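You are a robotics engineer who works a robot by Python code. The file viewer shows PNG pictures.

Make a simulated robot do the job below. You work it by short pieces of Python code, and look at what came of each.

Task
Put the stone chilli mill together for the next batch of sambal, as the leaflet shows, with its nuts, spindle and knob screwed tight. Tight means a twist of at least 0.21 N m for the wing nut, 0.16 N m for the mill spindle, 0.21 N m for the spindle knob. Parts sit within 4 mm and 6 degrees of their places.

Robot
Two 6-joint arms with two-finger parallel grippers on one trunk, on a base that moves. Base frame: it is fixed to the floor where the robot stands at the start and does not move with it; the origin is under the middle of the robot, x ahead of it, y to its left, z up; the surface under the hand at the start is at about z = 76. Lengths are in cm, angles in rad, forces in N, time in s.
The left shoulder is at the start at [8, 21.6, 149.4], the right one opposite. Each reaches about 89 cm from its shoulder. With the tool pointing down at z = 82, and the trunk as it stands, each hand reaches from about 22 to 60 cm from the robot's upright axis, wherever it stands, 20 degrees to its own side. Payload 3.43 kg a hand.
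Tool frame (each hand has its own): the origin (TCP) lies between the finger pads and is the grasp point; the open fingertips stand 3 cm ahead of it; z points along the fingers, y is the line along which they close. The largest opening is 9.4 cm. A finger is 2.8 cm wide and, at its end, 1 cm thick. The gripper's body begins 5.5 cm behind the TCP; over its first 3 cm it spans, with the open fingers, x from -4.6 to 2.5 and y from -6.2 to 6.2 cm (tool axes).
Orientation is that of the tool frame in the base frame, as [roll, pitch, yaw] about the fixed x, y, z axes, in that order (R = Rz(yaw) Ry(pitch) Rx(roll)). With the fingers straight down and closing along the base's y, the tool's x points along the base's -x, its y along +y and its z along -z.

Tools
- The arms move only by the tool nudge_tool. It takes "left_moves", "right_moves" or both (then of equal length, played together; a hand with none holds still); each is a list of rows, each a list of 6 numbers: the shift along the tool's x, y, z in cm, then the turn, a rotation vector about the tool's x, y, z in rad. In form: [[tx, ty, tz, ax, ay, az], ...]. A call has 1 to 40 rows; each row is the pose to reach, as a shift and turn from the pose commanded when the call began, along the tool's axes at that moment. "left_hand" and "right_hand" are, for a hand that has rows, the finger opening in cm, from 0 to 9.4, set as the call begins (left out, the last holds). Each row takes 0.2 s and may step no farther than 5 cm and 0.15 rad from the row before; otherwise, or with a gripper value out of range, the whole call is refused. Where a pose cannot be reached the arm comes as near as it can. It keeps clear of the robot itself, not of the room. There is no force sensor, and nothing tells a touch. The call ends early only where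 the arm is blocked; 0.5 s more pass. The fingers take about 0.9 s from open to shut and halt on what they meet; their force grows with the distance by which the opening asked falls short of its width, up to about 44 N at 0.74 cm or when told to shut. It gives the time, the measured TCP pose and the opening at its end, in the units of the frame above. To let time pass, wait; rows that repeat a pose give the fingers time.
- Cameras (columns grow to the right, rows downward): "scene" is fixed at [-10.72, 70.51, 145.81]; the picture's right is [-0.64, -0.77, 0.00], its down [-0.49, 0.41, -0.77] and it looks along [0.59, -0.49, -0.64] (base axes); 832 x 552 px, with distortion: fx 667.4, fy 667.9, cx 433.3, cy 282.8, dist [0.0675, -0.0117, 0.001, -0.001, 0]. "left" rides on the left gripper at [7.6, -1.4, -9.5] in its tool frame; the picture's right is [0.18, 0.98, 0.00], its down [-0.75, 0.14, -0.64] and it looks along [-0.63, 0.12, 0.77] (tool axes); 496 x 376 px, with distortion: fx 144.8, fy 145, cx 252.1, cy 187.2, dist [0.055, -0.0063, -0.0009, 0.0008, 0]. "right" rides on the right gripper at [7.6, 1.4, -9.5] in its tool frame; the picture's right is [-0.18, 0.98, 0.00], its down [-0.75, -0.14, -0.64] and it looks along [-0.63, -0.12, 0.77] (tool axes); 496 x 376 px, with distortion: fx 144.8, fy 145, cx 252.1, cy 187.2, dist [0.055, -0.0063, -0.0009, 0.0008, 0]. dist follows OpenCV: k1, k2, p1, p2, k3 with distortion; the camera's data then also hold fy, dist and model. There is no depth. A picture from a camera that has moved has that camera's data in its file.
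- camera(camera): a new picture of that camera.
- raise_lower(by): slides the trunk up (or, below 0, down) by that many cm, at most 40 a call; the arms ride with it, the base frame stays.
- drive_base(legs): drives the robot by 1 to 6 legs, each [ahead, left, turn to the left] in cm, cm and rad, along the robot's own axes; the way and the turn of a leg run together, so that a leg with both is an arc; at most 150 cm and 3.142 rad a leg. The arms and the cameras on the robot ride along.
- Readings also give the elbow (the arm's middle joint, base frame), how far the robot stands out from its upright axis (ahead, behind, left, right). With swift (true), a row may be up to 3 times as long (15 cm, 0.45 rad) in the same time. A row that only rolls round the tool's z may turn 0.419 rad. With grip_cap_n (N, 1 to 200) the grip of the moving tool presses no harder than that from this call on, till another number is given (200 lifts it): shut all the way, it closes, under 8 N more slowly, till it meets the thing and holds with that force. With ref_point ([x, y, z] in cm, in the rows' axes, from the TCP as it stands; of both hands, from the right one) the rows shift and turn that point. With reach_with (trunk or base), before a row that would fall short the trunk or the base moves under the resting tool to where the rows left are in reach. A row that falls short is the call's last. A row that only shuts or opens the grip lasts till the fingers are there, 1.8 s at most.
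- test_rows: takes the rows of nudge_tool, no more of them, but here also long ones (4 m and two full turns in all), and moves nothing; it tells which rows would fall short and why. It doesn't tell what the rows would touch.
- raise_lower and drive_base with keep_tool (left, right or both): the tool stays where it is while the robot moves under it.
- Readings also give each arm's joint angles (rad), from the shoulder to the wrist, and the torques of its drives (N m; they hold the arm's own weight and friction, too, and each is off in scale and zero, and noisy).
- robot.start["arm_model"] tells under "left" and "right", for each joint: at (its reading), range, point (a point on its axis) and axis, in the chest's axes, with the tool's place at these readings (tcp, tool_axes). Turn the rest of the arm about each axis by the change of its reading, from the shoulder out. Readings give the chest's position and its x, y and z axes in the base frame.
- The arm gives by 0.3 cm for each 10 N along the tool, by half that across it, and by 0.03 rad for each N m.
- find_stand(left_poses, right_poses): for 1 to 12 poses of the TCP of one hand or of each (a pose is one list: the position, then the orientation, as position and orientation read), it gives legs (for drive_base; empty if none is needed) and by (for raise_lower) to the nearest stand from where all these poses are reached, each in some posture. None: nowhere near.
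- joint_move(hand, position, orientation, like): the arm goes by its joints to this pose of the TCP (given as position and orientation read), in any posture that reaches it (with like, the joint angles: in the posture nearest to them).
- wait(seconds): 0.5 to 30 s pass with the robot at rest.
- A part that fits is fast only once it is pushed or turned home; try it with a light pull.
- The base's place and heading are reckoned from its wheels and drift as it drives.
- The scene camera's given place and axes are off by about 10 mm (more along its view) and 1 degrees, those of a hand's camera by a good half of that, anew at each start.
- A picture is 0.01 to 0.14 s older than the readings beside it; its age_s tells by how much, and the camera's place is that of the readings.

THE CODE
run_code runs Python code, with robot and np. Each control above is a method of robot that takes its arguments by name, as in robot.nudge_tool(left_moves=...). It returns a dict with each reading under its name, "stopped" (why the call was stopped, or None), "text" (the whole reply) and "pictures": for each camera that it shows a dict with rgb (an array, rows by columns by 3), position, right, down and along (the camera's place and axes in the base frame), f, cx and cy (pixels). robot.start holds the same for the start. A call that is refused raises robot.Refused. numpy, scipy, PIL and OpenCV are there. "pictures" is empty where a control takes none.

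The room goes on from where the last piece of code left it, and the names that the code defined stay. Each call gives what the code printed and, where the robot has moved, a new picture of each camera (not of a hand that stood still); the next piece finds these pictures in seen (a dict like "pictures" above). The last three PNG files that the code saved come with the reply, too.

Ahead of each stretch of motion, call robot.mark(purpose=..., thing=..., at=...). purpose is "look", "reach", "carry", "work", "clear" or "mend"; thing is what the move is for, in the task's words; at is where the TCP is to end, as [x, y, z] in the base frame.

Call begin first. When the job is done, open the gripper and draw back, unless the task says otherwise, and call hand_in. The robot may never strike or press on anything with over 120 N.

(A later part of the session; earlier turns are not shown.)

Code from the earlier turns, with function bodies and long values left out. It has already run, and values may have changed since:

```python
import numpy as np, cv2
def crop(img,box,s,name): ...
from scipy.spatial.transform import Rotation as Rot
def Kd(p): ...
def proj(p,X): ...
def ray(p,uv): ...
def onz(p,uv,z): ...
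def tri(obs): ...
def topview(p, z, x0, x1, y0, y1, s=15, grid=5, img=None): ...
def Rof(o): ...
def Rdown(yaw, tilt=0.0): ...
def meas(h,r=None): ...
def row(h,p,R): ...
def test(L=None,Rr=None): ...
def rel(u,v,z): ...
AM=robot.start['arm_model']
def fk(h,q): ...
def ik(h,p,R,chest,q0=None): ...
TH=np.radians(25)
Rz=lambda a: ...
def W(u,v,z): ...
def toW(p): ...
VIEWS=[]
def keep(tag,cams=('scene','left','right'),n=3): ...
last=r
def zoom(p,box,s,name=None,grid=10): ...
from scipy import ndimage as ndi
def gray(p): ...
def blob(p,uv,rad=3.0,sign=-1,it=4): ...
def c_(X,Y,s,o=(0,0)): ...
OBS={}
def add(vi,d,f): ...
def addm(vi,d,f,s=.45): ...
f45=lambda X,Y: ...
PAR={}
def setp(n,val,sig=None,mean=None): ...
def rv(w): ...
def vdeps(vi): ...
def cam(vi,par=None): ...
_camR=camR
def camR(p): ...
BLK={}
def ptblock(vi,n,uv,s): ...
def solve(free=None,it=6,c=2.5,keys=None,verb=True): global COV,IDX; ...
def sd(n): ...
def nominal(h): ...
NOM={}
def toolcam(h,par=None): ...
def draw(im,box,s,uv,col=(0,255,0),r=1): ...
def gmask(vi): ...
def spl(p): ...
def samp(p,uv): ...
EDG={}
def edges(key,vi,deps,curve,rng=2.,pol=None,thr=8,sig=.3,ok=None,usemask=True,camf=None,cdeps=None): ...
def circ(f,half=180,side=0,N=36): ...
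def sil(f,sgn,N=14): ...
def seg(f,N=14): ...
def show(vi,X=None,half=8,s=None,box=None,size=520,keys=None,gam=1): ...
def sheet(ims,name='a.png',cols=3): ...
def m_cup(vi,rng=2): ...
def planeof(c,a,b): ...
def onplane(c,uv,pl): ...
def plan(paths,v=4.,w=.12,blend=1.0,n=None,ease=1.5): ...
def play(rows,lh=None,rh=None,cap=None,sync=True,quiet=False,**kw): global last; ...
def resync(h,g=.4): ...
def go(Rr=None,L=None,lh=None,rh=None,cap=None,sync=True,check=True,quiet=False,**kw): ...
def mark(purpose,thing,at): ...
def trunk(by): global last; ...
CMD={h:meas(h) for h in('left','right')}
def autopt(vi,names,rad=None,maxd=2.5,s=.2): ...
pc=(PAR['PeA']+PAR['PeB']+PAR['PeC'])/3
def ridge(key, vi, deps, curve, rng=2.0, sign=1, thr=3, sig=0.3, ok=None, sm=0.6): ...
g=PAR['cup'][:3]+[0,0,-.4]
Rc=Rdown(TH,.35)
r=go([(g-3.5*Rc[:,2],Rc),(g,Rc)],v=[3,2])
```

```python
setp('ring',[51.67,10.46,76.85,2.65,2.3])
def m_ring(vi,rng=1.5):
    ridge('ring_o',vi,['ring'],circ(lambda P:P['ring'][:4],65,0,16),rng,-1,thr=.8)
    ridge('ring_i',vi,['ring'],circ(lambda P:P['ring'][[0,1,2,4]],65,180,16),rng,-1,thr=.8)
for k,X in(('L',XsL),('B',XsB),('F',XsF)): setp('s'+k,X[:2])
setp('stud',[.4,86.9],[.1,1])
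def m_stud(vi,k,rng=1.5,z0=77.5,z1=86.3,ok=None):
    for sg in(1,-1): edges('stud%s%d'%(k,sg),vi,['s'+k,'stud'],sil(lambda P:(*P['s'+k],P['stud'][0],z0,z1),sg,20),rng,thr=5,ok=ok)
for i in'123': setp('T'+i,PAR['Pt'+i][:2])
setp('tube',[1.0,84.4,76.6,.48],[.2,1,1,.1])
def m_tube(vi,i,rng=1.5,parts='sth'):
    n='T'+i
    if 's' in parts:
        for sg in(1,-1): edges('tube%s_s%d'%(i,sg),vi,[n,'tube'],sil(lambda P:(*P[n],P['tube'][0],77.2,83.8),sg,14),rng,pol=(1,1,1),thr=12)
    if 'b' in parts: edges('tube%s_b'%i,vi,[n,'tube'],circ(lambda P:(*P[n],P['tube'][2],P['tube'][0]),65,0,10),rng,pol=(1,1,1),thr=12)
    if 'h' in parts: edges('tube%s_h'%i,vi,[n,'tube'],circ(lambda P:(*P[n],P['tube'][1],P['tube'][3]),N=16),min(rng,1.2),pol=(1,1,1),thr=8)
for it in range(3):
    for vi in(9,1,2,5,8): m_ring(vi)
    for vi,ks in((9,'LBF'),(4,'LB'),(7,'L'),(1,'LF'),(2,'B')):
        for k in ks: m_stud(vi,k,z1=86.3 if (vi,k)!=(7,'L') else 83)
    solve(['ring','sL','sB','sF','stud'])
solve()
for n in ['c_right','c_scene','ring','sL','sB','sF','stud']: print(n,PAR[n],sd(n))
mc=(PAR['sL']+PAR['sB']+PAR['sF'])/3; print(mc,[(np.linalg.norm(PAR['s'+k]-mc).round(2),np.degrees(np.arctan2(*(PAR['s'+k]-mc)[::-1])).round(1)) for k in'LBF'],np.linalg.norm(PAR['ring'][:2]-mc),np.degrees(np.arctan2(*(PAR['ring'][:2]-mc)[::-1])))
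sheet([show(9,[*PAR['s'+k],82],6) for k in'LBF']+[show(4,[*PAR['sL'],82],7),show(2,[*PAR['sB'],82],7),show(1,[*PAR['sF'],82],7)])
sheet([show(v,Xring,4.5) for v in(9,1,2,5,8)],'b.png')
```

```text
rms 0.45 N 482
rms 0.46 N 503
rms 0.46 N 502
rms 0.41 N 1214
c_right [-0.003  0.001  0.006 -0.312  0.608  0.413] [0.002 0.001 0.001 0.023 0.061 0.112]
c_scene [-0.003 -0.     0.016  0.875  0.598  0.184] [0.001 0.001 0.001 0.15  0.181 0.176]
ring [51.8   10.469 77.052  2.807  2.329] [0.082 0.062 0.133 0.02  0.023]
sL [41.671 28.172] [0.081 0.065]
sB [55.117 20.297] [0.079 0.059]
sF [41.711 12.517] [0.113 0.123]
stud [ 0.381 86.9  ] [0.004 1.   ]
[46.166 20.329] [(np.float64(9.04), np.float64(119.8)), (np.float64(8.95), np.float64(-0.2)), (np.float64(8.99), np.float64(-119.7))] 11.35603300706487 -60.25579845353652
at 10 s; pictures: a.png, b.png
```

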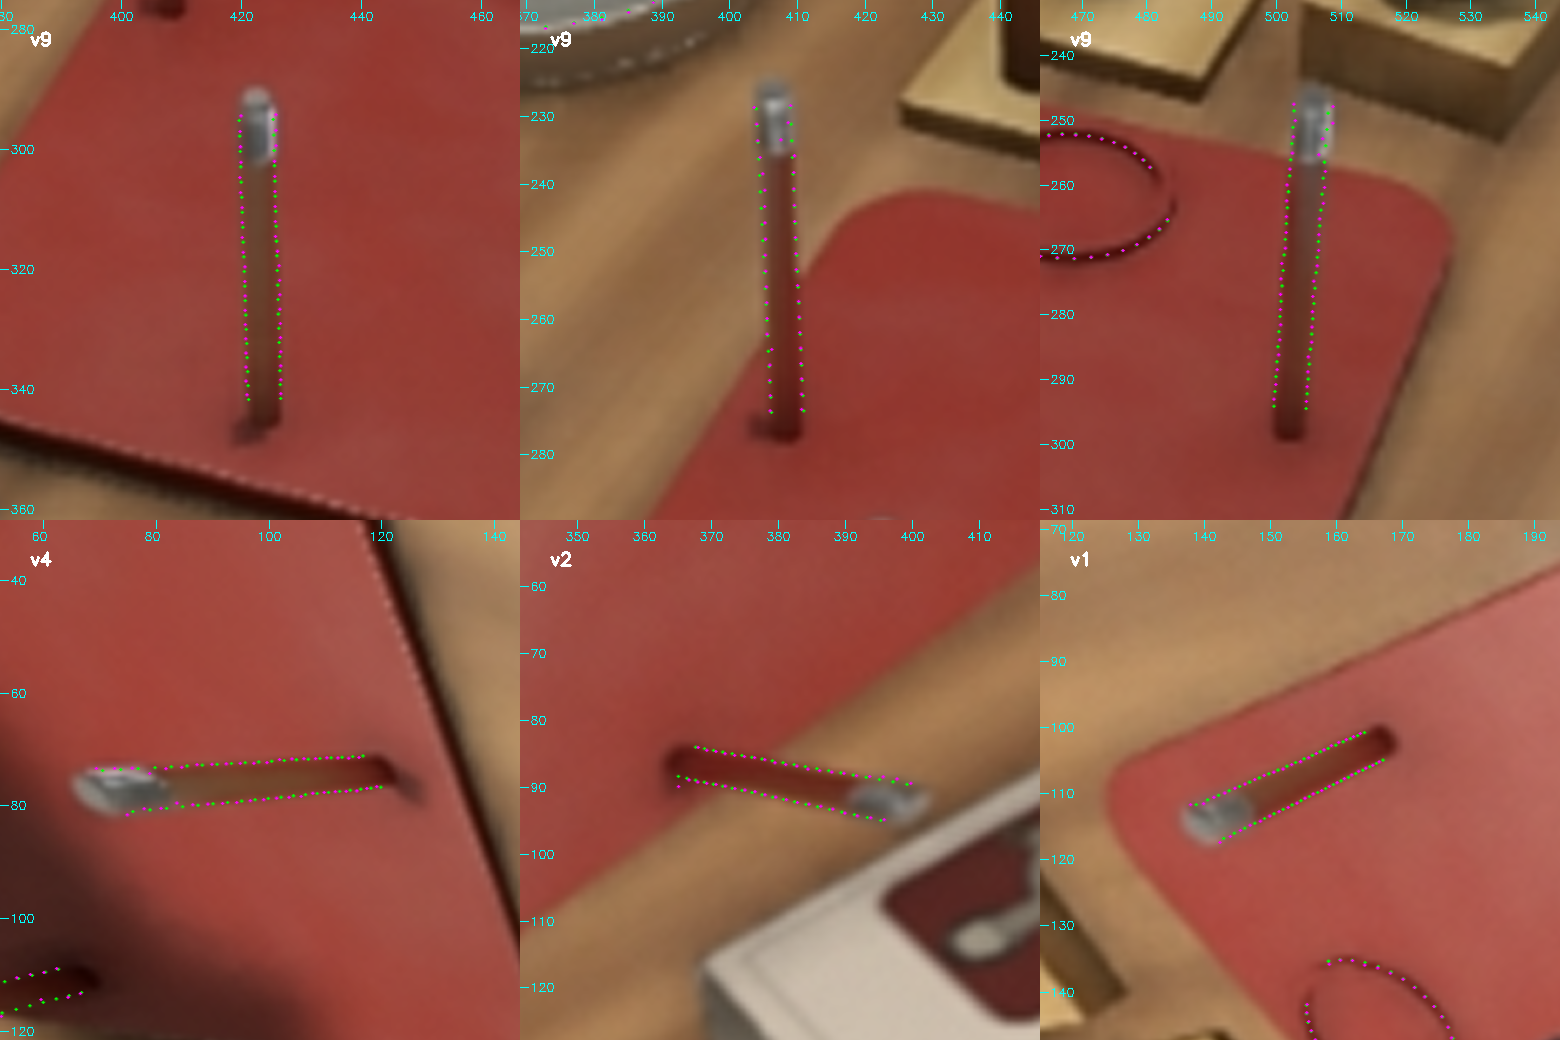

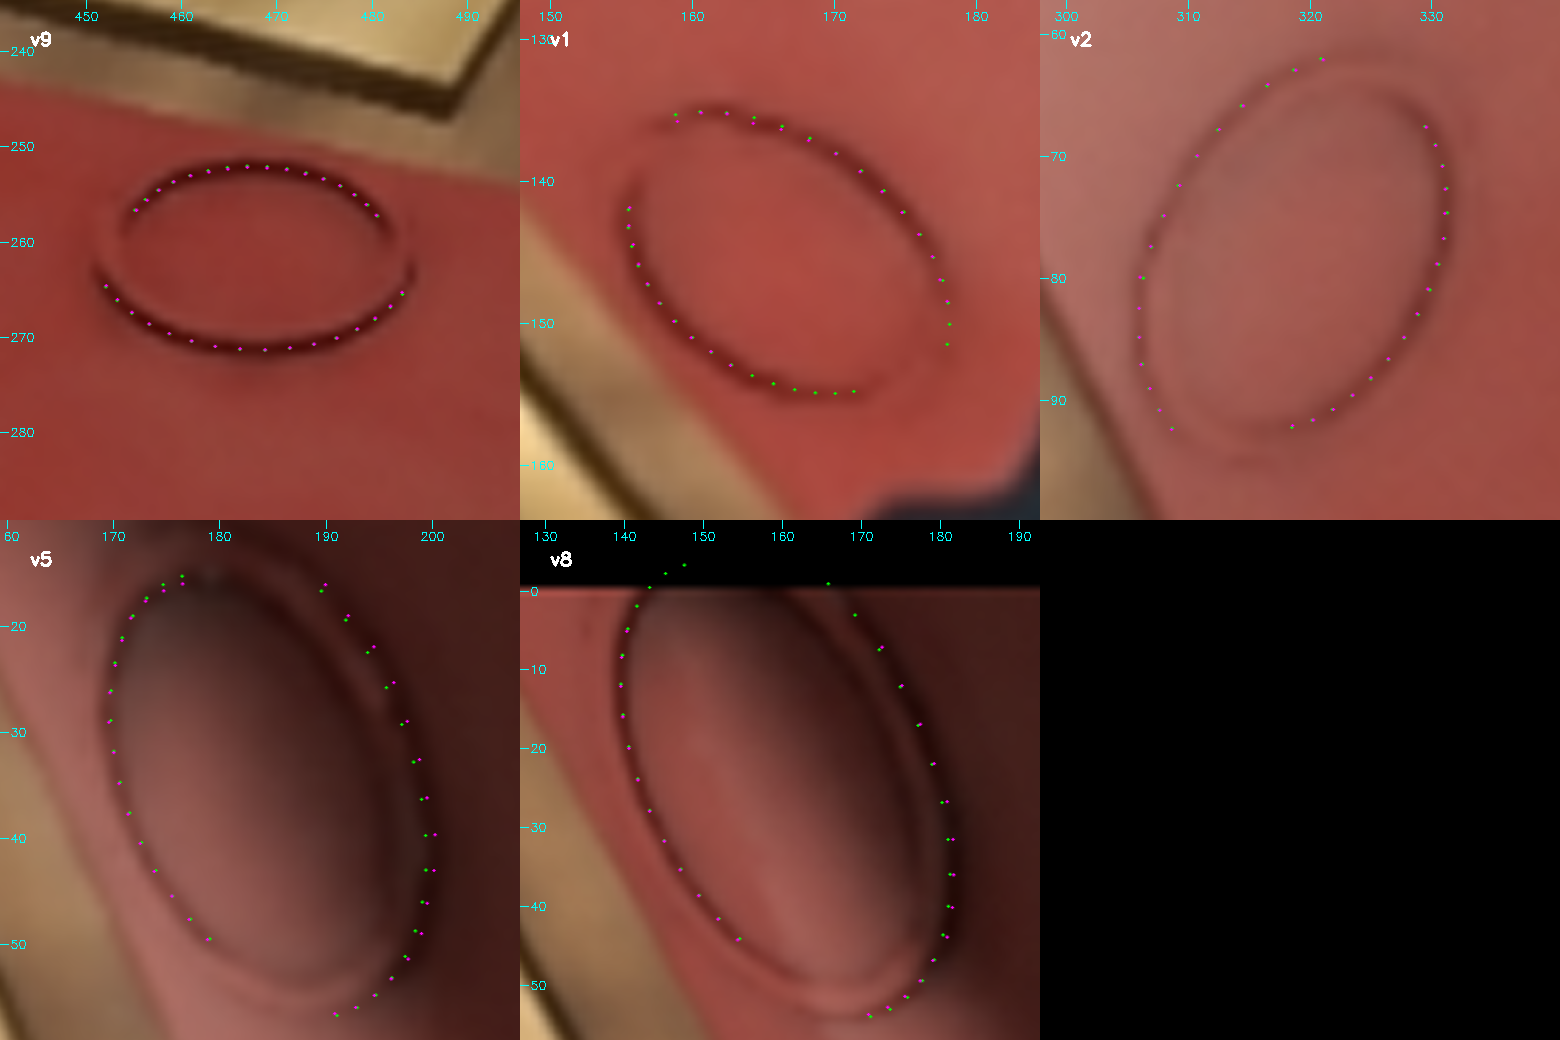

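```python
def cylpts(x,y,r,z0,z1,r1=None):
    r1=r if r1 is None else r1; n=max(6,int(2*np.pi*max(r,r1)/.4)); a=np.linspace(0,2*np.pi,n,endpoint=False)
    return np.vstack([np.c_[x+rr*np.cos(a),y+rr*np.sin(a),np.full(n,z)] for z,rr in zip(np.linspace(z0,z1,max(2,int((z1-z0)/.4))),np.linspace(r,r1,max(2,int((z1-z0)/.4))))])
def quad(a,b,c,n=40):
    s=np.linspace(0,1,n); return np.array([a+(b-a)*i+(c-a)*j for i in s for j in s])
Xf,e=tri([(cam(9),[530.3,197]),(cam(2),c_(659,467,5,(130,0))),(cam(1),c_(217,432,3))]); print('funnel',Xf,toW(Xf),e)
Xp,e=tri([(cam(9),[545.3,171.7]),(cam(2),c_(525,574,5,(130,0))),(cam(1),c_(97,458,3))]); print('pin top',Xp,toW(Xp),e)
Xs,e=tri([(cam(9),[477.5,154]),(cam(2),c_(613,860,5,(130,0))),(cam(8),c_(150,585,4.5))]); print('spindle top',Xs,toW(Xs),e)
OB={}
for k in'LBF': OB['stud'+k]=cylpts(*PAR['s'+k],.4,77,87)
for i in'123': OB['tube'+i]=cylpts(*PAR['Pt'+i][:2],1,76.6,84.4)
OB['yel']=cylpts(*PAR['Pyel'][:2],1.15,76.6,PAR['Pyel'][2]); OB['funnel']=cylpts(*Xf[:2],1,78,Xf[2],3); OB['pin']=cylpts(*Xp[:2],.4,77,Xp[2]); OB['spindle']=cylpts(*Xs[:2],.75,76.6,Xs[2])
OB['leaf']=quad(PAR['PlBR'],PAR['PlBL'],PAR['PlTR']); OB['leaf2']=quad(W(66,-47.4,76),W(66,-80,76),W(81,-47.4,102))
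OB['knob']=cylpts(*PAR['Pknob'][:2],1.4,76.6,78.6)
for i in'123': OB['nut'+i]=cylpts(*PAR['Pn'+i][:2],1.6,76.6,78.4)
def boxd(q,lo,hi):
    d=np.maximum(np.array(lo)-q,q-np.array(hi)); return np.linalg.norm(np.maximum(d,0),axis=1)+np.minimum(d.max(1),0)
def gripd(q,w,h='right'):
    w=w/2; a=q.copy(); a[:,1]=np.abs(a[:,1]); sy=1 if h=='right' else -1
    return dict(tip=boxd(a,[-1.4,w,.6],[1.4,w+1.,3]),finger=boxd(a,[-1.5,w,-5.5],[1.5,w+1.9,.7]),body=boxd(q,[-4.6,-6.2,-14],[2.5,6.2,-5.5]),cam=np.linalg.norm(q-[8.55,1.58*sy,-10.65],axis=1)-2.9)
def clear(rows,w,skip=(),h='right',lim=2.5):
    best={}
    for i,(p,R) in enumerate(rows):
        for n,X in OB.items():
            if n in skip: continue
            for part,d in gripd((X-p)@R,w,h).items():
                d=d.min()
                if d<lim and d<best.get((n,part),(99,))[0]: best[n,part]=(round(float(d),2),i)
    print('clearance',best); return best
def grip(w,cap=None,h='right',sync=False):
    return play({h:[CMD[h]]},cap=cap,sync=sync,**{h[0]+'h':w})
mark('reach','cup',CMD['right'][0])
r=grip(0,cap=15)
tgt=np.r_[PAR['ring'][:2],81.2]-W(.3,0,0)
path=[(W(77.5,-39.5,86),Rc),(W(70,-32,91.5),Rc),(W(53,-14,91.5),Rc),(tgt+[0,0,2.5],Rc)]
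rows=plan({'right':path},v=[3,4,4,3]); clear(rows['right']+[(tgt,Rc)],7.4)
print([toW(p).round(1) for p,R in rows['right']])
```

```text
funnel [50.623 -2.37  84.471] [ 44.879 -23.542  84.471] [array([0.4, 0.3]), array([0.2, 0.1]), array([-0.1,  0.3])]
pin top [52.736 -7.995 86.151] [ 44.417 -29.533  86.151] [array([0.2, 0.1]), array([ 0., -0.]), array([0. , 0.2])]
spindle top [68.822 -7.465 82.93 ] [ 59.219 -35.851  82.93 ] [array([0.5, 0.5]), array([0.4, 1.1]), array([-0.3, -1.3])]
right t=11.8 at [88.83 -3.38 79.93] W [ 79.08 -40.6   79.93] err [-0.2  -0.22  0.  ] [-0.002 -0.    -0.003] w 5.42 q [0.387, 0.723, 0.0, 0.7, 0.14, -1.1, -0.428] tq [-0.09, 14.51, 0.22, 7.85, 0.04, -0.07, -0.07] chest [8.64, 7.32, 132.31]
clearance {('leaf2', 'body'): (0.88, 0)}
[array([ 79.1, -40.3,  80.8]), array([ 78.3, -39.9,  83.4]), array([ 77. , -38.9,  85.8]), array([ 75. , -37. ,  87.9]), array([ 72.5, -34.5,  89.6]), array([ 70. , -32. ,  90.9]), array([ 67.5, -29.3,  91.5]), array([ 64.8, -26.5,  91.5]), array([ 62.1, -23.7,  91.5]), array([ 59.5, -20.9,  91.5]), array([ 56.8, -18. ,  91.5]), array([ 54.4, -15.5,  91.2]), array([ 52.8, -13.8,  89.7]), array([ 51.9, -13.1,  87.2]), array([ 51.3, -12.6,  84.6]), array([ 51.1, -12.4,  83.7])]
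at 12 s; pictures: scene, right
```

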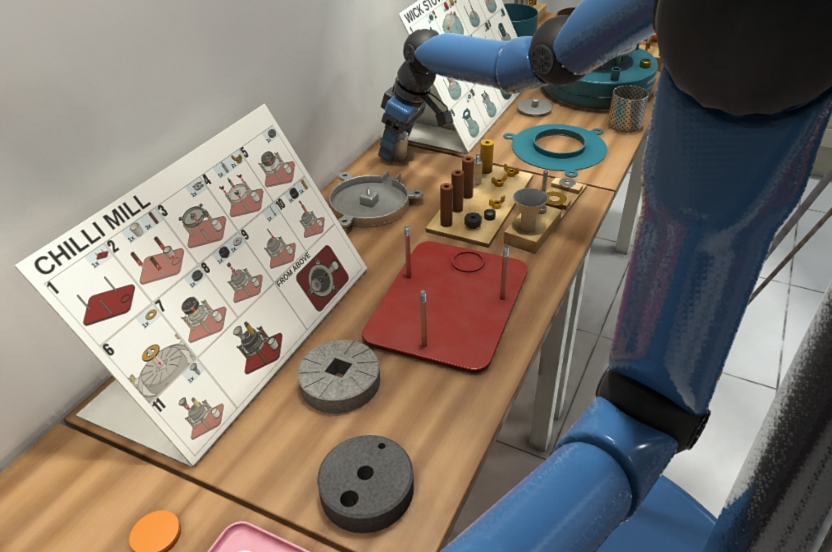

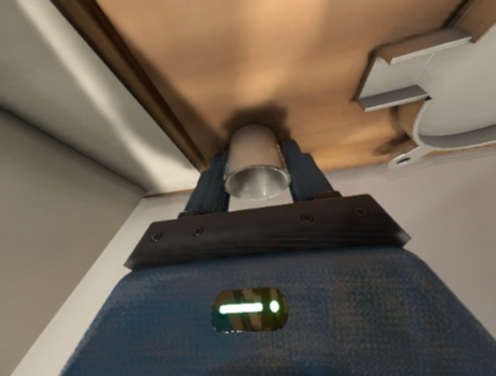

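```python
mark('carry','cup',tgt)
r=go(path,v=[3,4,4,3],sync=.6)
if r:
    v=keep('cup_over',('scene','right'))
    sheet([show(v['scene']['id'],tgt-[0,0,1],7,size=700),show(v['right']['id'],tgt-[0,0,1],7,size=700)])
```

```text
right t=15.5 at [51.4  10.1  83.52] W [ 50.85 -12.57  83.52] err [-0.13 -0.24 -0.18] [-0.001  0.001  0.002] w 5.42 q [-0.236, -0.255, 0.0, 2.143, -0.077, -1.548, 0.22] tq [-0.26, 3.52, 0.18, 9.35, 0.04, 0.44, -0.08] chest [8.64, 7.32, 132.31]
views cup_over {'scene': 16, 'right': 17}
at 15 s; pictures: scene, right, a.png
```

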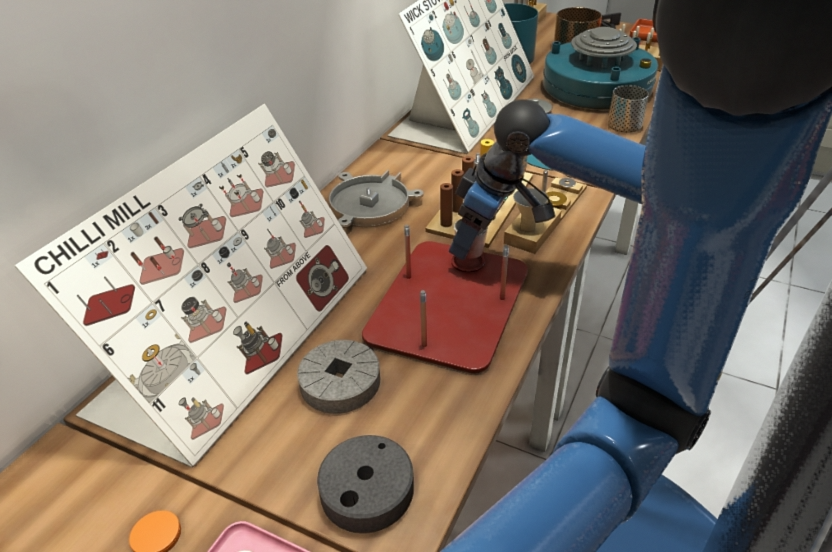

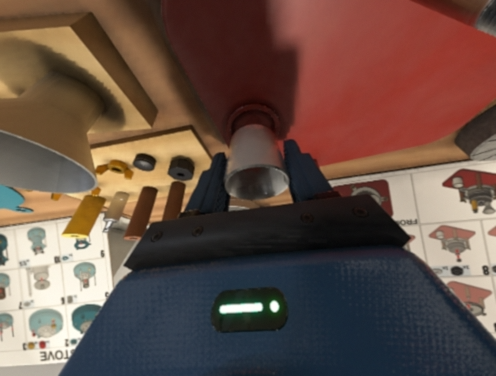

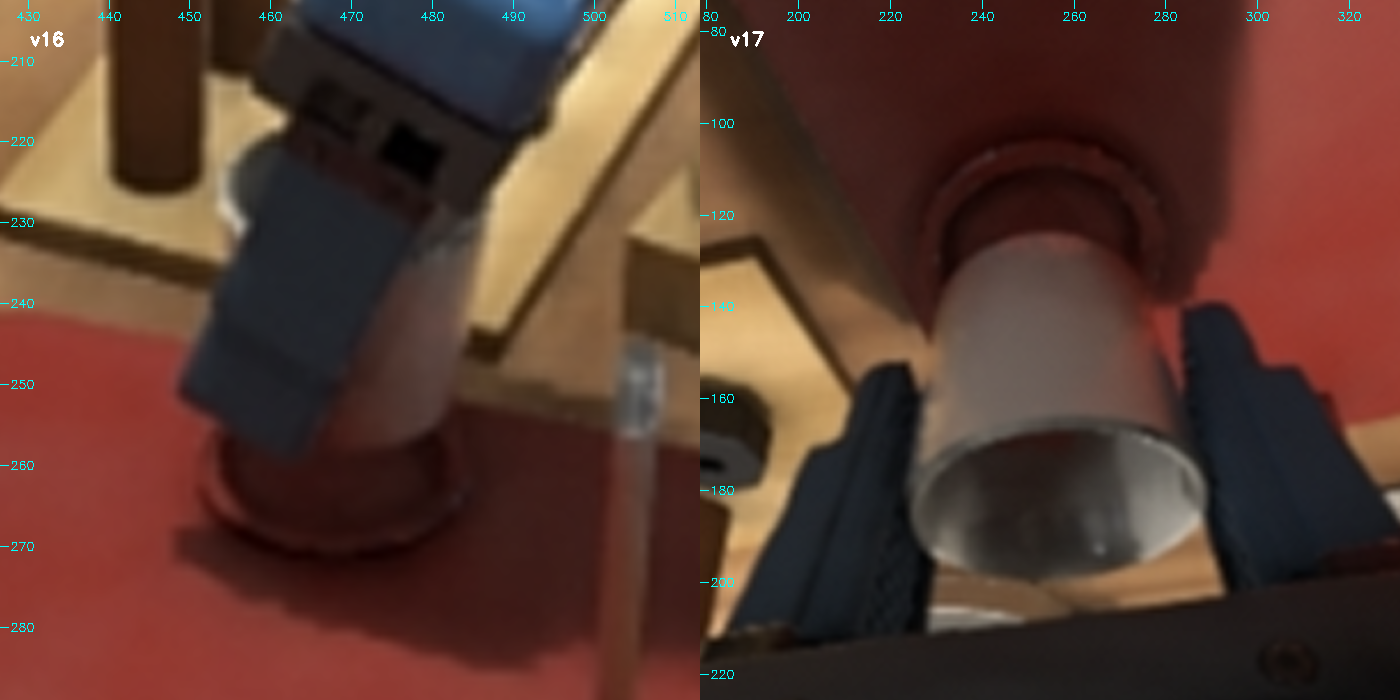

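```python
def chest(r): return np.array(r['chest position']),np.array(r['chest axes']).T
def tcp_cam(vi,ba=False):
    p=VIEWS[vi]; h=p['cam']; t,Rn=NOM[h]; R=_camR(p); pos=p['position']
    if ba and 'v%d'%vi in PAR: e=PAR['v%d'%vi]; R=rv(e[:3])@R; pos=pos+e[3:]
    Rt=R@Rn.T; return pos-Rt@t,Rt
for p in VIEWS:
    if p['cam']=='right':
        r=p['read']; a,Ra=tcp_cam(p['id']); b,Rb=meas('right',r); cp,cR=chest(r); f,Rf,_=fk('right',r['right_joint angles']); f=cR@f+cp; Rf=cR@Rf
        print(p['id'],'read-cam',(b-a).round(2),Rot.from_matrix(Rb@Ra.T).as_rotvec().round(4),'fk-cam',(f-a).round(2),Rot.from_matrix(Rf@Ra.T).as_rotvec().round(4),'fk-read',(f-b).round(2))
autopt(17,['knob'],rad=4,s=.5)
setp('cupH',[*tgt[:2],84.0],[1,1,1])
for it in range(4):
    edges('cupH_t',17,['cupH'],circ(lambda P:(*P['cupH'],2.72)),2,thr=4)
    edges('cupH_b',17,['cupH'],circ(lambda P:(*P['cupH'][:2],P['cupH'][2]-4.7,2.15),70,N=14),2.5,pol=(-1,-1,-1),thr=4)
    edges('cupH_s',16,['cupH'],seg(lambda P:(np.r_[P['cupH']+2.6*cam(16)['right']-[0,0,.8]],np.r_[P['cupH']+2.2*cam(16)['right']-[0,0,4.2]],P['cupH'])),2,thr=4)
    ridge('ring_o',17,['ring'],circ(lambda P:P['ring'][:4],65,0,16),2,-1,thr=.5)
    solve(['cupH','v17'])
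print(PAR['cupH'],sd('cupH'),PAR['ring'],PAR['v17'])
sheet([show(16,tgt-[0,0,1],7,size=700,keys=['cupH','ring']),show(17,tgt-[0,0,1],7,size=700,gam=.6)])
```

```text
2 read-cam [ 0.1  -0.07  0.14] [ 0.002 -0.     0.001] fk-cam [ 0.08 -0.03  0.09] [ 0.002  0.001 -0.001] fk-read [-0.02  0.05 -0.04]
5 read-cam [ 0.02 -0.21  0.16] [-0.002  0.    -0.   ] fk-cam [ 0.02 -0.19  0.01] [ 0.     0.001 -0.001] fk-read [-0.    0.03 -0.15]
8 read-cam [0.2  0.07 0.18] [ 0.001 -0.    -0.001] fk-cam [ 0.15 -0.09  0.03] [ 0.002  0.001 -0.002] fk-read [-0.05 -0.16 -0.15]
11 read-cam [ 0.18 -0.14  0.12] [-0.001  0.002 -0.   ] fk-cam [0.12 0.01 0.08] [0.    0.003 0.001] fk-read [-0.06  0.14 -0.04]
13 read-cam [0.26 0.14 0.12] [ 0.001  0.003 -0.   ] fk-cam [0.14 0.   0.11] [ 0.001  0.001 -0.001] fk-read [-0.12 -0.14 -0.02]
15 read-cam [ 0.01 -0.    0.08] [ 0.004  0.002 -0.001] fk-cam [0.04 0.01 0.07] [ 0.004  0.004 -0.003] fk-read [ 0.02  0.02 -0.01]
17 read-cam [-0.04 -0.05  0.11] [-0.    -0.    -0.002] fk-cam [0.02 0.02 0.03] [ 0.002  0.001 -0.   ] fk-read [ 0.05  0.07 -0.08]
17 knob [0.01 0.69]; 
rms 0.51 N 64
rms 0.51 N 67
rms 0.51 N 67
rms 0.51 N 67
[51.62  10.268 83.997] [0.027 0.021 0.044] [51.8   10.469 77.052  2.807  2.329] [ 0.    -0.    -0.    -0.058  0.014 -0.014]
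at 15 s; pictures: a.png
```

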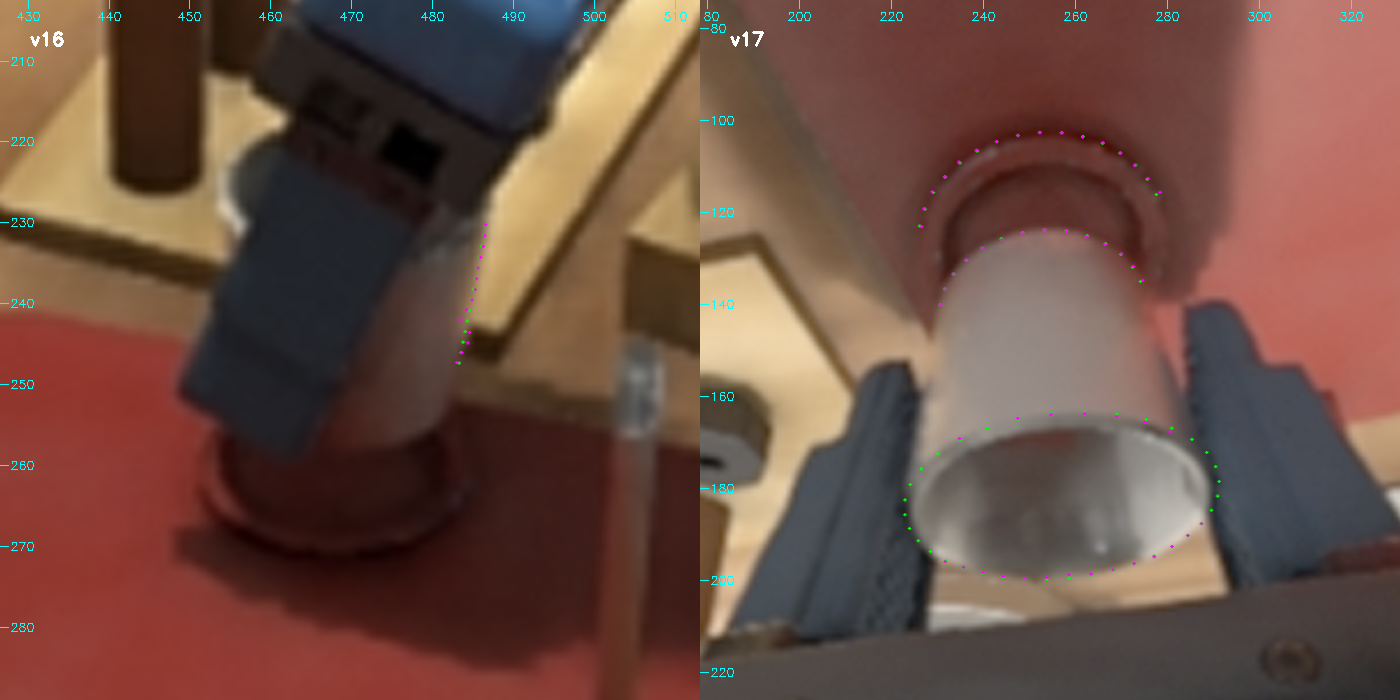

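```python
def sync_view(vi):
    h=VIEWS[vi]['cam']; p,R=tcp_cam(vi,True)
    dr=Rot.from_matrix(R@CMD[h][1].T).as_rotvec(); print('sync',(p-CMD[h][0]).round(2),dr.round(4))
    CMD[h]=(p,rv(.5*dr)@CMD[h][1])
sync_view(17)
p0=CMD['right'][0]; d=np.r_[PAR['ring'][:2]-PAR['cupH'][:2],0]
mark('carry','cup',p0+d-[0,0,2.38])
r=go([(p0+d-[0,0,1.2],Rc),(p0+d-[0,0,2.38],Rc)],v=.8,sync=False)
v=keep('cup_down',('scene','right'))
sheet([show(v['scene']['id'],tgt-[0,0,2],7,size=700),show(v['right']['id'],tgt-[0,0,2],7,size=700,gam=.6)])
print(tcp_cam(v['right']['id'])[0]-CMD['right'][0])
```

```text
sync [-0.07 -0.03 -0.2 ] [-0.     0.001  0.003]
right t=16.8 at [51.68 10.46 81.34] W [ 51.26 -12.36  81.34] err [0.12 0.09 0.32] [ 0.002  0.002 -0.005] w 5.42 q [-0.239, -0.255, 0.0, 2.075, -0.082, -1.482, 0.237] tq [-0.46, 3.47, 0.13, 8.67, -0.04, 0.46, -0.04] chest [8.64, 7.31, 132.31]
views cup_down {'scene': 18, 'right': 19}
[0.188 0.072 0.155]
at 17 s; pictures: scene, right, a.png
```

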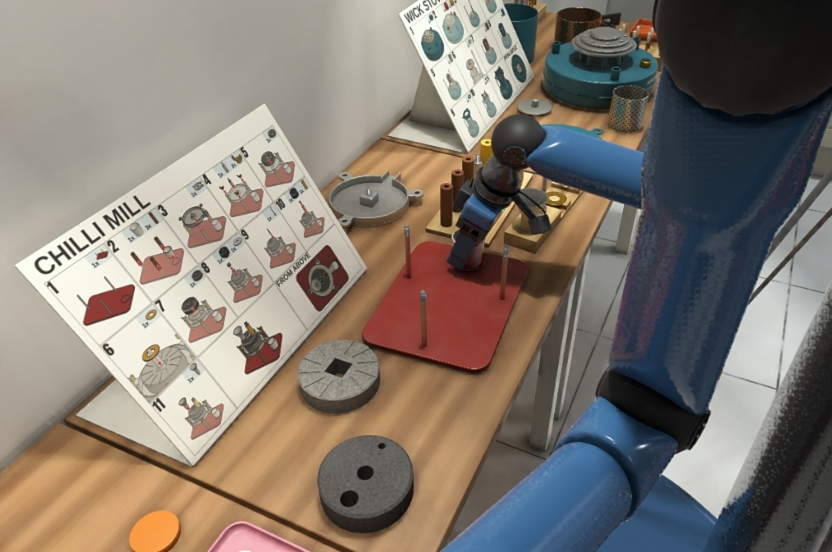

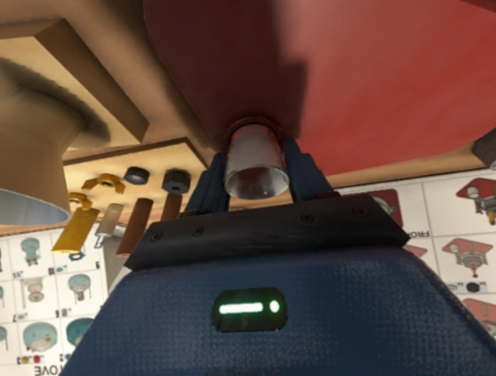

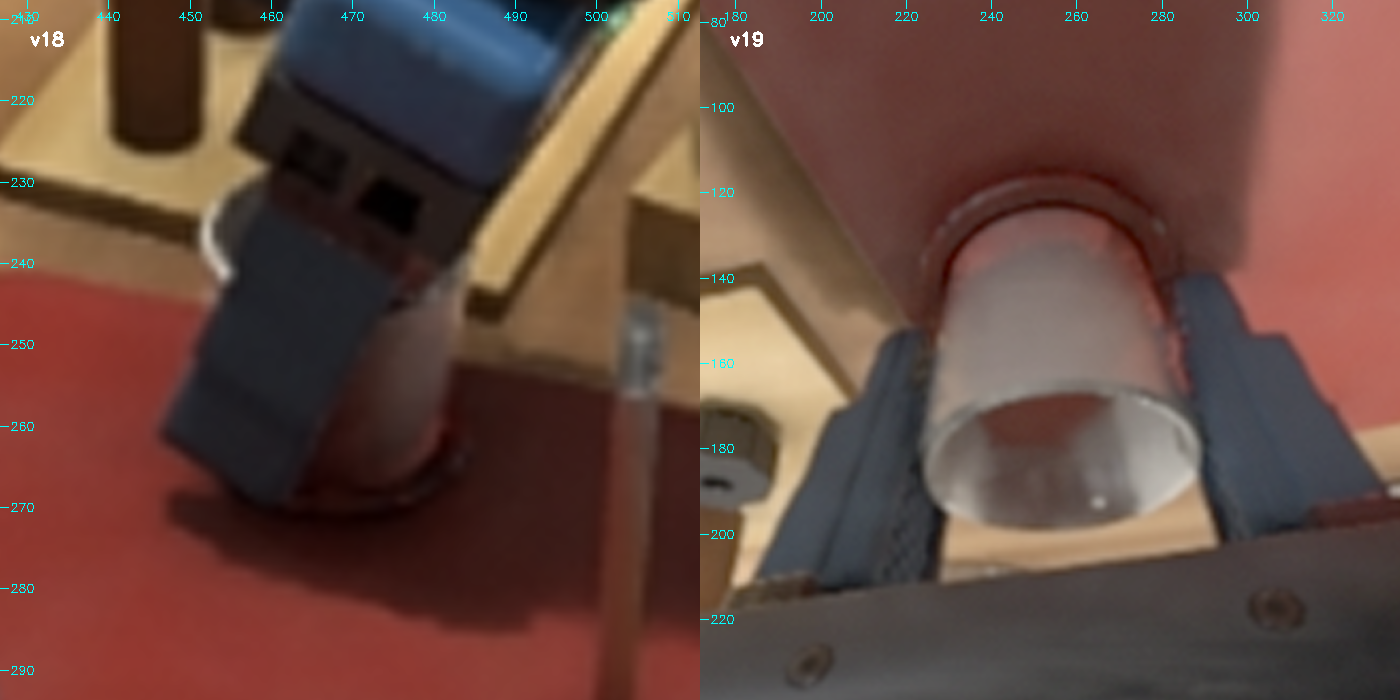

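```python
def chk(name,p,R,dz=0,h='right',q0=None):
    cp,cR=chest(last); q,e=ik(h,p,R,(cp+[0,0,dz],cR),q0); rg=np.array(AM[h]['range'])
    m=np.minimum(q-rg[:,0],rg[:,1]-q); m[2]=9
    print(name,dz,q.round(2),'err %.2f'%e,'margin %.2f j%d'%(m.min(),m.argmin()+1),'elbow',toW(cR@fk(h,q)[2][3]+cp+[0,0,dz]).round(0))
for dz in(0,5,8):
    for k in'BLF':
        for t in(.35,.2): chk('stud%s t%.2f'%(k,t),[*PAR['s'+k],95.3],Rdown(TH,t),dz)
    chk('pan',[*PAR['pan'][:2],79.3],Rdown(TH,0),dz); chk('panM',[*mc,90],Rdown(TH,0),dz)
```

```text
studB t0.35 0 [-0.4   0.14  0.    2.13 -0.14 -1.94  0.32] err 0.00 margin 0.07 j6 elbow [ 27. -15.  97.]
studB t0.20 0 [-0.37  0.22  0.    2.05 -0.08 -2.08  0.32] err 0.00 margin -0.08 j6 elbow [ 30. -14.  98.]
studL t0.35 0 [-0.84  0.14  0.    2.12 -0.29 -2.01  0.68] err 0.00 margin -0.01 j6 elbow [ 25. -12.  97.]
studL t0.20 0 [-0.78  0.21  0.    2.07 -0.17 -2.13  0.68] err 0.00 margin -0.12 j6 elbow [ 27. -11.  98.]
studF t0.35 0 [-0.62 -0.24  0.    2.54 -0.22 -2.    0.5 ] err 0.00 margin 0.01 j6 elbow [ 15. -22.  96.]
studF t0.20 0 [-0.55 -0.15  0.    2.49 -0.13 -2.17  0.47] err 0.00 margin -0.16 j6 elbow [ 17. -20.  96.]
pan 0 [ 0.06  0.67  0.    0.82  0.   -1.49 -0.06] err 0.00 margin 0.52 j6 elbow [ 44. -20. 106.]
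panM 0 [-0.51  0.1   0.    2.04  0.   -2.14  0.51] err 0.00 margin -0.13 j6 elbow [ 25. -15.  97.]
studB t0.35 5 [-0.4   0.07  0.    2.04 -0.14 -1.78  0.35] err 0.00 margin 0.22 j6 elbow [ 25. -16. 101.]
studB t0.20 5 [-0.37  0.15  0.    1.97 -0.08 -1.93  0.33] err 0.00 margin 0.08 j6 elbow [ 27. -15. 102.]
studL t0.35 5 [-0.84  0.08  0.    2.03 -0.27 -1.86  0.73] err 0.00 margin 0.15 j6 elbow [ 23. -14. 101.]
studL t0.20 5 [-0.78  0.14  0.    1.98 -0.15 -1.97  0.71] err 0.00 margin 0.03 j6 elbow [ 25. -13. 102.]
studF t0.35 5 [-0.62 -0.33  0.    2.42 -0.21 -1.8   0.54] err 0.00 margin 0.14 j4 elbow [ 12. -23. 102.]
studF t0.20 5 [-0.55 -0.24  0.    2.39 -0.11 -1.97  0.5 ] err 0.00 margin 0.04 j6 elbow [ 15. -21. 101.]
pan 5 [ 0.06  0.78  0.    0.43 -0.   -1.22 -0.06] err 0.00 margin 0.40 j4 elbow [ 47. -20. 114.]
panM 5 [-0.51  0.05  0.    1.93  0.   -1.98  0.51] err 0.00 margin 0.03 j6 elbow [ 24. -16. 101.]
studB t0.35 8 [-0.4   0.04  0.    1.98 -0.13 -1.69  0.36] err 0.00 margin 0.32 j6 elbow [ 24. -17. 104.]
studB t0.20 8 [-0.37  0.12  0.    1.91 -0.07 -1.84  0.34] err 0.00 margin 0.17 j6 elbow [ 26. -16. 105.]
studL t0.35 8 [-0.84  0.05  0.    1.97 -0.26 -1.77  0.76] err 0.00 margin 0.24 j6 elbow [ 22. -15. 104.]
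studL t0.20 8 [-0.78  0.11  0.    1.92 -0.15 -1.88  0.73] err 0.00 margin 0.12 j6 elbow [ 24. -13. 105.]
studF t0.35 8 [-0.62 -0.36  0.    2.35 -0.2  -1.7   0.57] err 0.00 margin 0.22 j4 elbow [ 11. -24. 105.]
studF t0.20 8 [-0.55 -0.28  0.    2.31 -0.11 -1.86  0.51] err 0.00 margin 0.14 j6 elbow [ 13. -22. 104.]
pan 8 [ 0.06  0.84  0.    0.22 -0.   -1.03 -0.06] err 1.00 margin 0.18 j4 elbow [ 48. -20. 119.]
panM 8 [-0.51  0.03  0.    1.86  0.   -1.88  0.51] err 0.00 margin 0.12 j6 elbow [ 23. -16. 104.]
at 17 s; pictures: none, as the robot has not moved
```

```python
resync('right',.3)
mark('clear','cup',CMD['right'][0]+[0,0,5])
grip(7.0,cap=200)
trunk(5)
OB['cup']=cylpts(*PAR['ring'][:2],2.2,77,81.7,2.75)
Rt=Rdown(TH,.33)
g1=np.r_[PAR['Pt1'][:2],84.2]
path=[(W(53,-15,89.5),Rt),(g1+[0,0,5.5]-W(.5,0,0),Rt)]
rows=plan({'right':path},v=3); clear(rows['right'],7); clear([(g1+[0,0,z],Rt) for z in(0,2,4)],3.1,skip=['tube1'])
mark('reach','spacer tube',g1)
r=go(path,v=3,rh=3.1)
v=keep('t1_pre',('scene','right'))
```

```text
right t=17.5 at [51.68 10.46 81.31] W [ 51.26 -12.36  81.31] err [0.09 0.07 0.2 ] [ 0.001  0.001 -0.003] w 7.02 q [-0.239, -0.255, 0.0, 2.075, -0.082, -1.48, 0.237] tq [-0.82, 3.77, 0.22, 8.84, -0.06, 0.26, -0.05] chest [8.63, 7.31, 132.31]
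trunk None [8.74, 7.28, 137.34] [-70.6, 13.4]
left [-0.006 -0.084 -0.159]
right [0.206 0.016 0.216]
clearance {('cup', 'tip'): (1.91, 0), ('tube2', 'tip'): (2.01, 5)}
clearance {('tube2', 'tip'): (1.46, 0), ('tube2', 'finger'): (0.56, 0)}
right t=20.4 at [62.23  5.58 89.86] W [ 58.76 -21.24  89.86] err [ 0.08 -0.05  0.16] [ 0.003 -0.002 -0.003] w 3.1 q [0.079, -0.037, 0.0, 1.981, 0.026, -1.611, -0.07] tq [-1.09, 6.72, 0.25, 8.81, -0.03, 0.15, 0.03] chest [8.72, 7.26, 137.34]
views t1_pre {'scene': 20, 'right': 21}
at 20 s; pictures: scene, right, left
```

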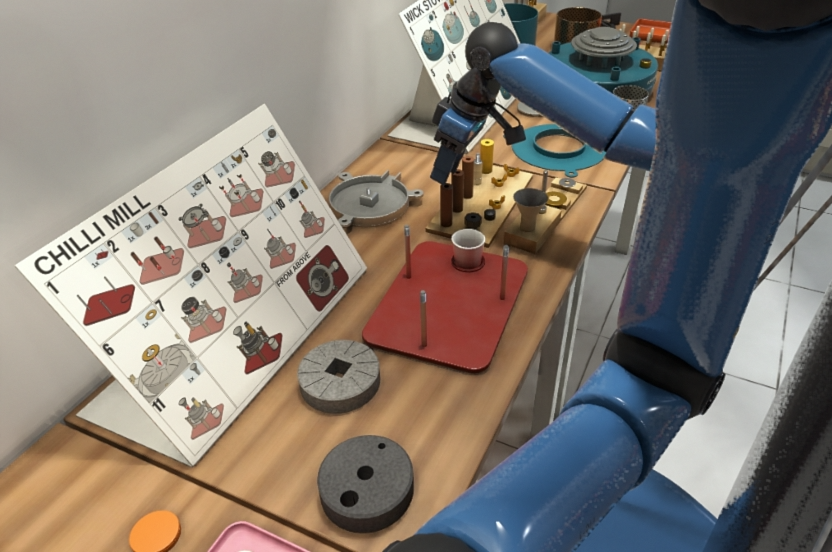

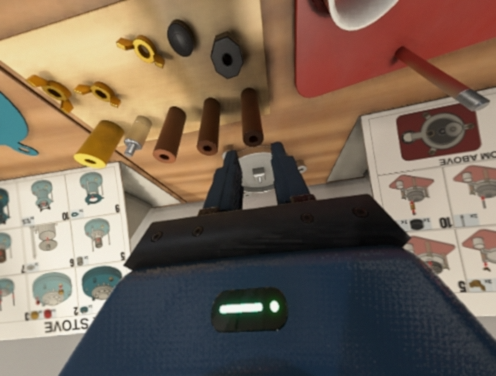

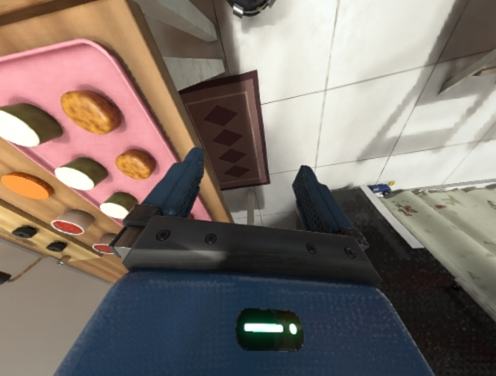

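```python
for k in [k for k in BLK if k[0]=='e' and k[1].startswith('cupH')]: BLK.pop(k); EDG.pop(k[1:],None)
autopt(21,['knob','n1','n2','n3','yel'],s=.35)
for i in'123': setp('T'+i,PAR['Pt'+i][:2])
for it in range(3):
    for i in'123':
        m_tube(21,i,1.5,'sbh'); m_tube(9,i,1.2,'bh'+('s' if i=='1' else '')); m_tube(2,i,1.2,'sb'+('h' if i!='1' else '')); m_tube(8,i,1.2,'h'); m_tube(5,i,1.2,'h')
    m_stud(21,'B',2.5)
    solve(['T1','T2','T3','tube','v21'],verb=False)
solve()
for n in ['c_right','c_scene','T1','T2','T3','tube','Pt1','Pt2','Pt3','sL','sB','sF','stud','v21']: print(n,PAR[n],sd(n))
sheet([show(21,box=(60,10,290,190),size=920,gam=.7),show(21,box=(376,30,496,150),size=720)])
sheet([show(9,[*PAR['T2'],81],8,size=700),show(20,[*PAR['ring'][:2],79],6,size=700)],'b.png')
```

```text
21 knob [0.63 0.3 ]; 21 n1 [1.11 1.1 ]; 21 n2 [1.56 0.83]; 21 n3 [1.52 0.87]; 21 yel [1.4  0.59]; 
rms 0.39 N 1767
c_right [-0.003  0.     0.006 -0.303  0.622  0.406] [0.001 0.001 0.001 0.023 0.057 0.105]
c_scene [-0.003  0.     0.015  0.839  0.587  0.2  ] [0.001 0.001 0.001 0.139 0.156 0.17 ]
T1 [62.635  5.857] [0.076 0.051]
T2 [64.821  1.358] [0.079 0.054]
T3 [67.018 -3.145] [0.083 0.058]
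tube [ 1.056 84.47  76.698  0.409] [0.005 0.105 0.109 0.006]
Pt1 [62.61   5.853 84.477] [0.085 0.068 0.117]
Pt2 [64.796  1.35  84.454] [0.083 0.063 0.111]
Pt3 [67.027 -3.17  84.449] [0.088 0.07  0.112]
sL [41.678 28.168] [0.078 0.058]
sB [55.13  20.293] [0.072 0.05 ]
sF [41.732 12.504] [0.11  0.116]
stud [ 0.383 86.9  ] [0.003 1.   ]
v21 [ 0.001  0.    -0.001 -0.004 -0.046  0.042] [0.001 0.001 0.001 0.037 0.041 0.04 ]
at 20 s; pictures: a.png, b.png
```

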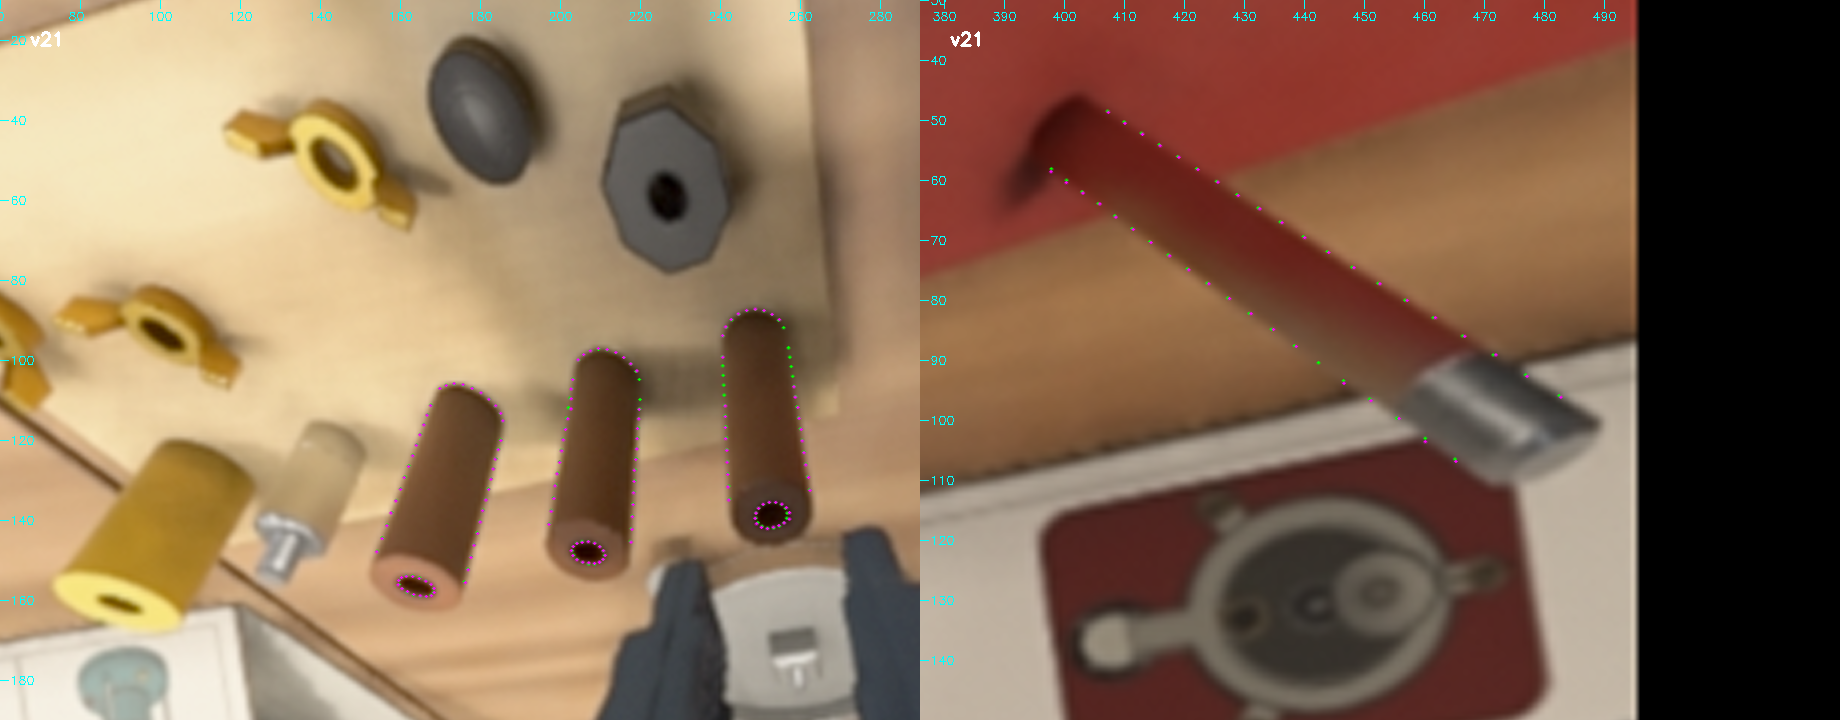

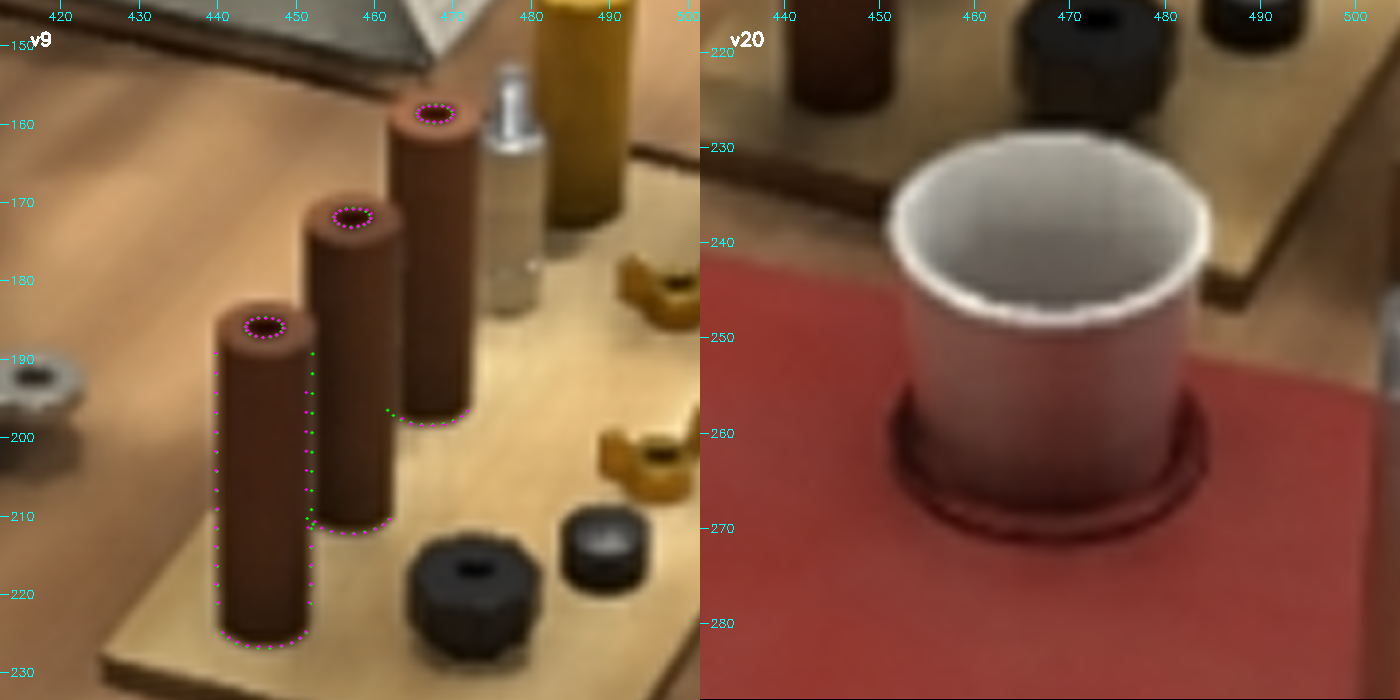

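```python
sync_view(21)
g1=np.r_[PAR['T1'],84.3]-W(.3,0,0)
mark('reach','spacer tube',g1)
r=go([(g1+[0,0,3],Rt),(g1,Rt)],v=2,sync=False)
grip(0,cap=25)
v=keep('t1_grip',('scene','right'))
print(tcp_cam(v['right']['id'])[0]-CMD['right'][0])
sheet([show(v['scene']['id'],g1-[0,0,3],7,size=700),show(v['right']['id'],g1-[0,0,3],6,size=700,gam=.6)])
```

```text
sync [-0.04  0.01 -0.13] [-0.    -0.003 -0.001]
right t=21.7 at [62.24  5.71 84.5 ] W [ 58.82 -21.13  84.5 ] err [-0.12 -0.02  0.2 ] [ 0.003 -0.002 -0.003] w 3.1 q [0.075, -0.061, 0.0, 1.838, 0.024, -1.443, -0.072] tq [-1.14, 5.92, 0.18, 9.15, -0.01, 0.3, 0.02] chest [8.74, 7.26, 137.34]
right t=23.0 at [62.26  5.72 84.5 ] W [ 58.84 -21.13  84.5 ] err [-0.1  -0.01  0.2 ] [ 0.003 -0.002  0.007] w 2.12 q [0.077, -0.061, 0.0, 1.836, 0.028, -1.443, -0.082] tq [-0.97, 6.57, 0.15, 8.43, 0.06, 0.39, -0.01] chest [8.74, 7.26, 137.34]
views t1_grip {'scene': 22, 'right': 23}
[0.002 0.013 0.161]
at 23 s; pictures: scene, right, a.png
```

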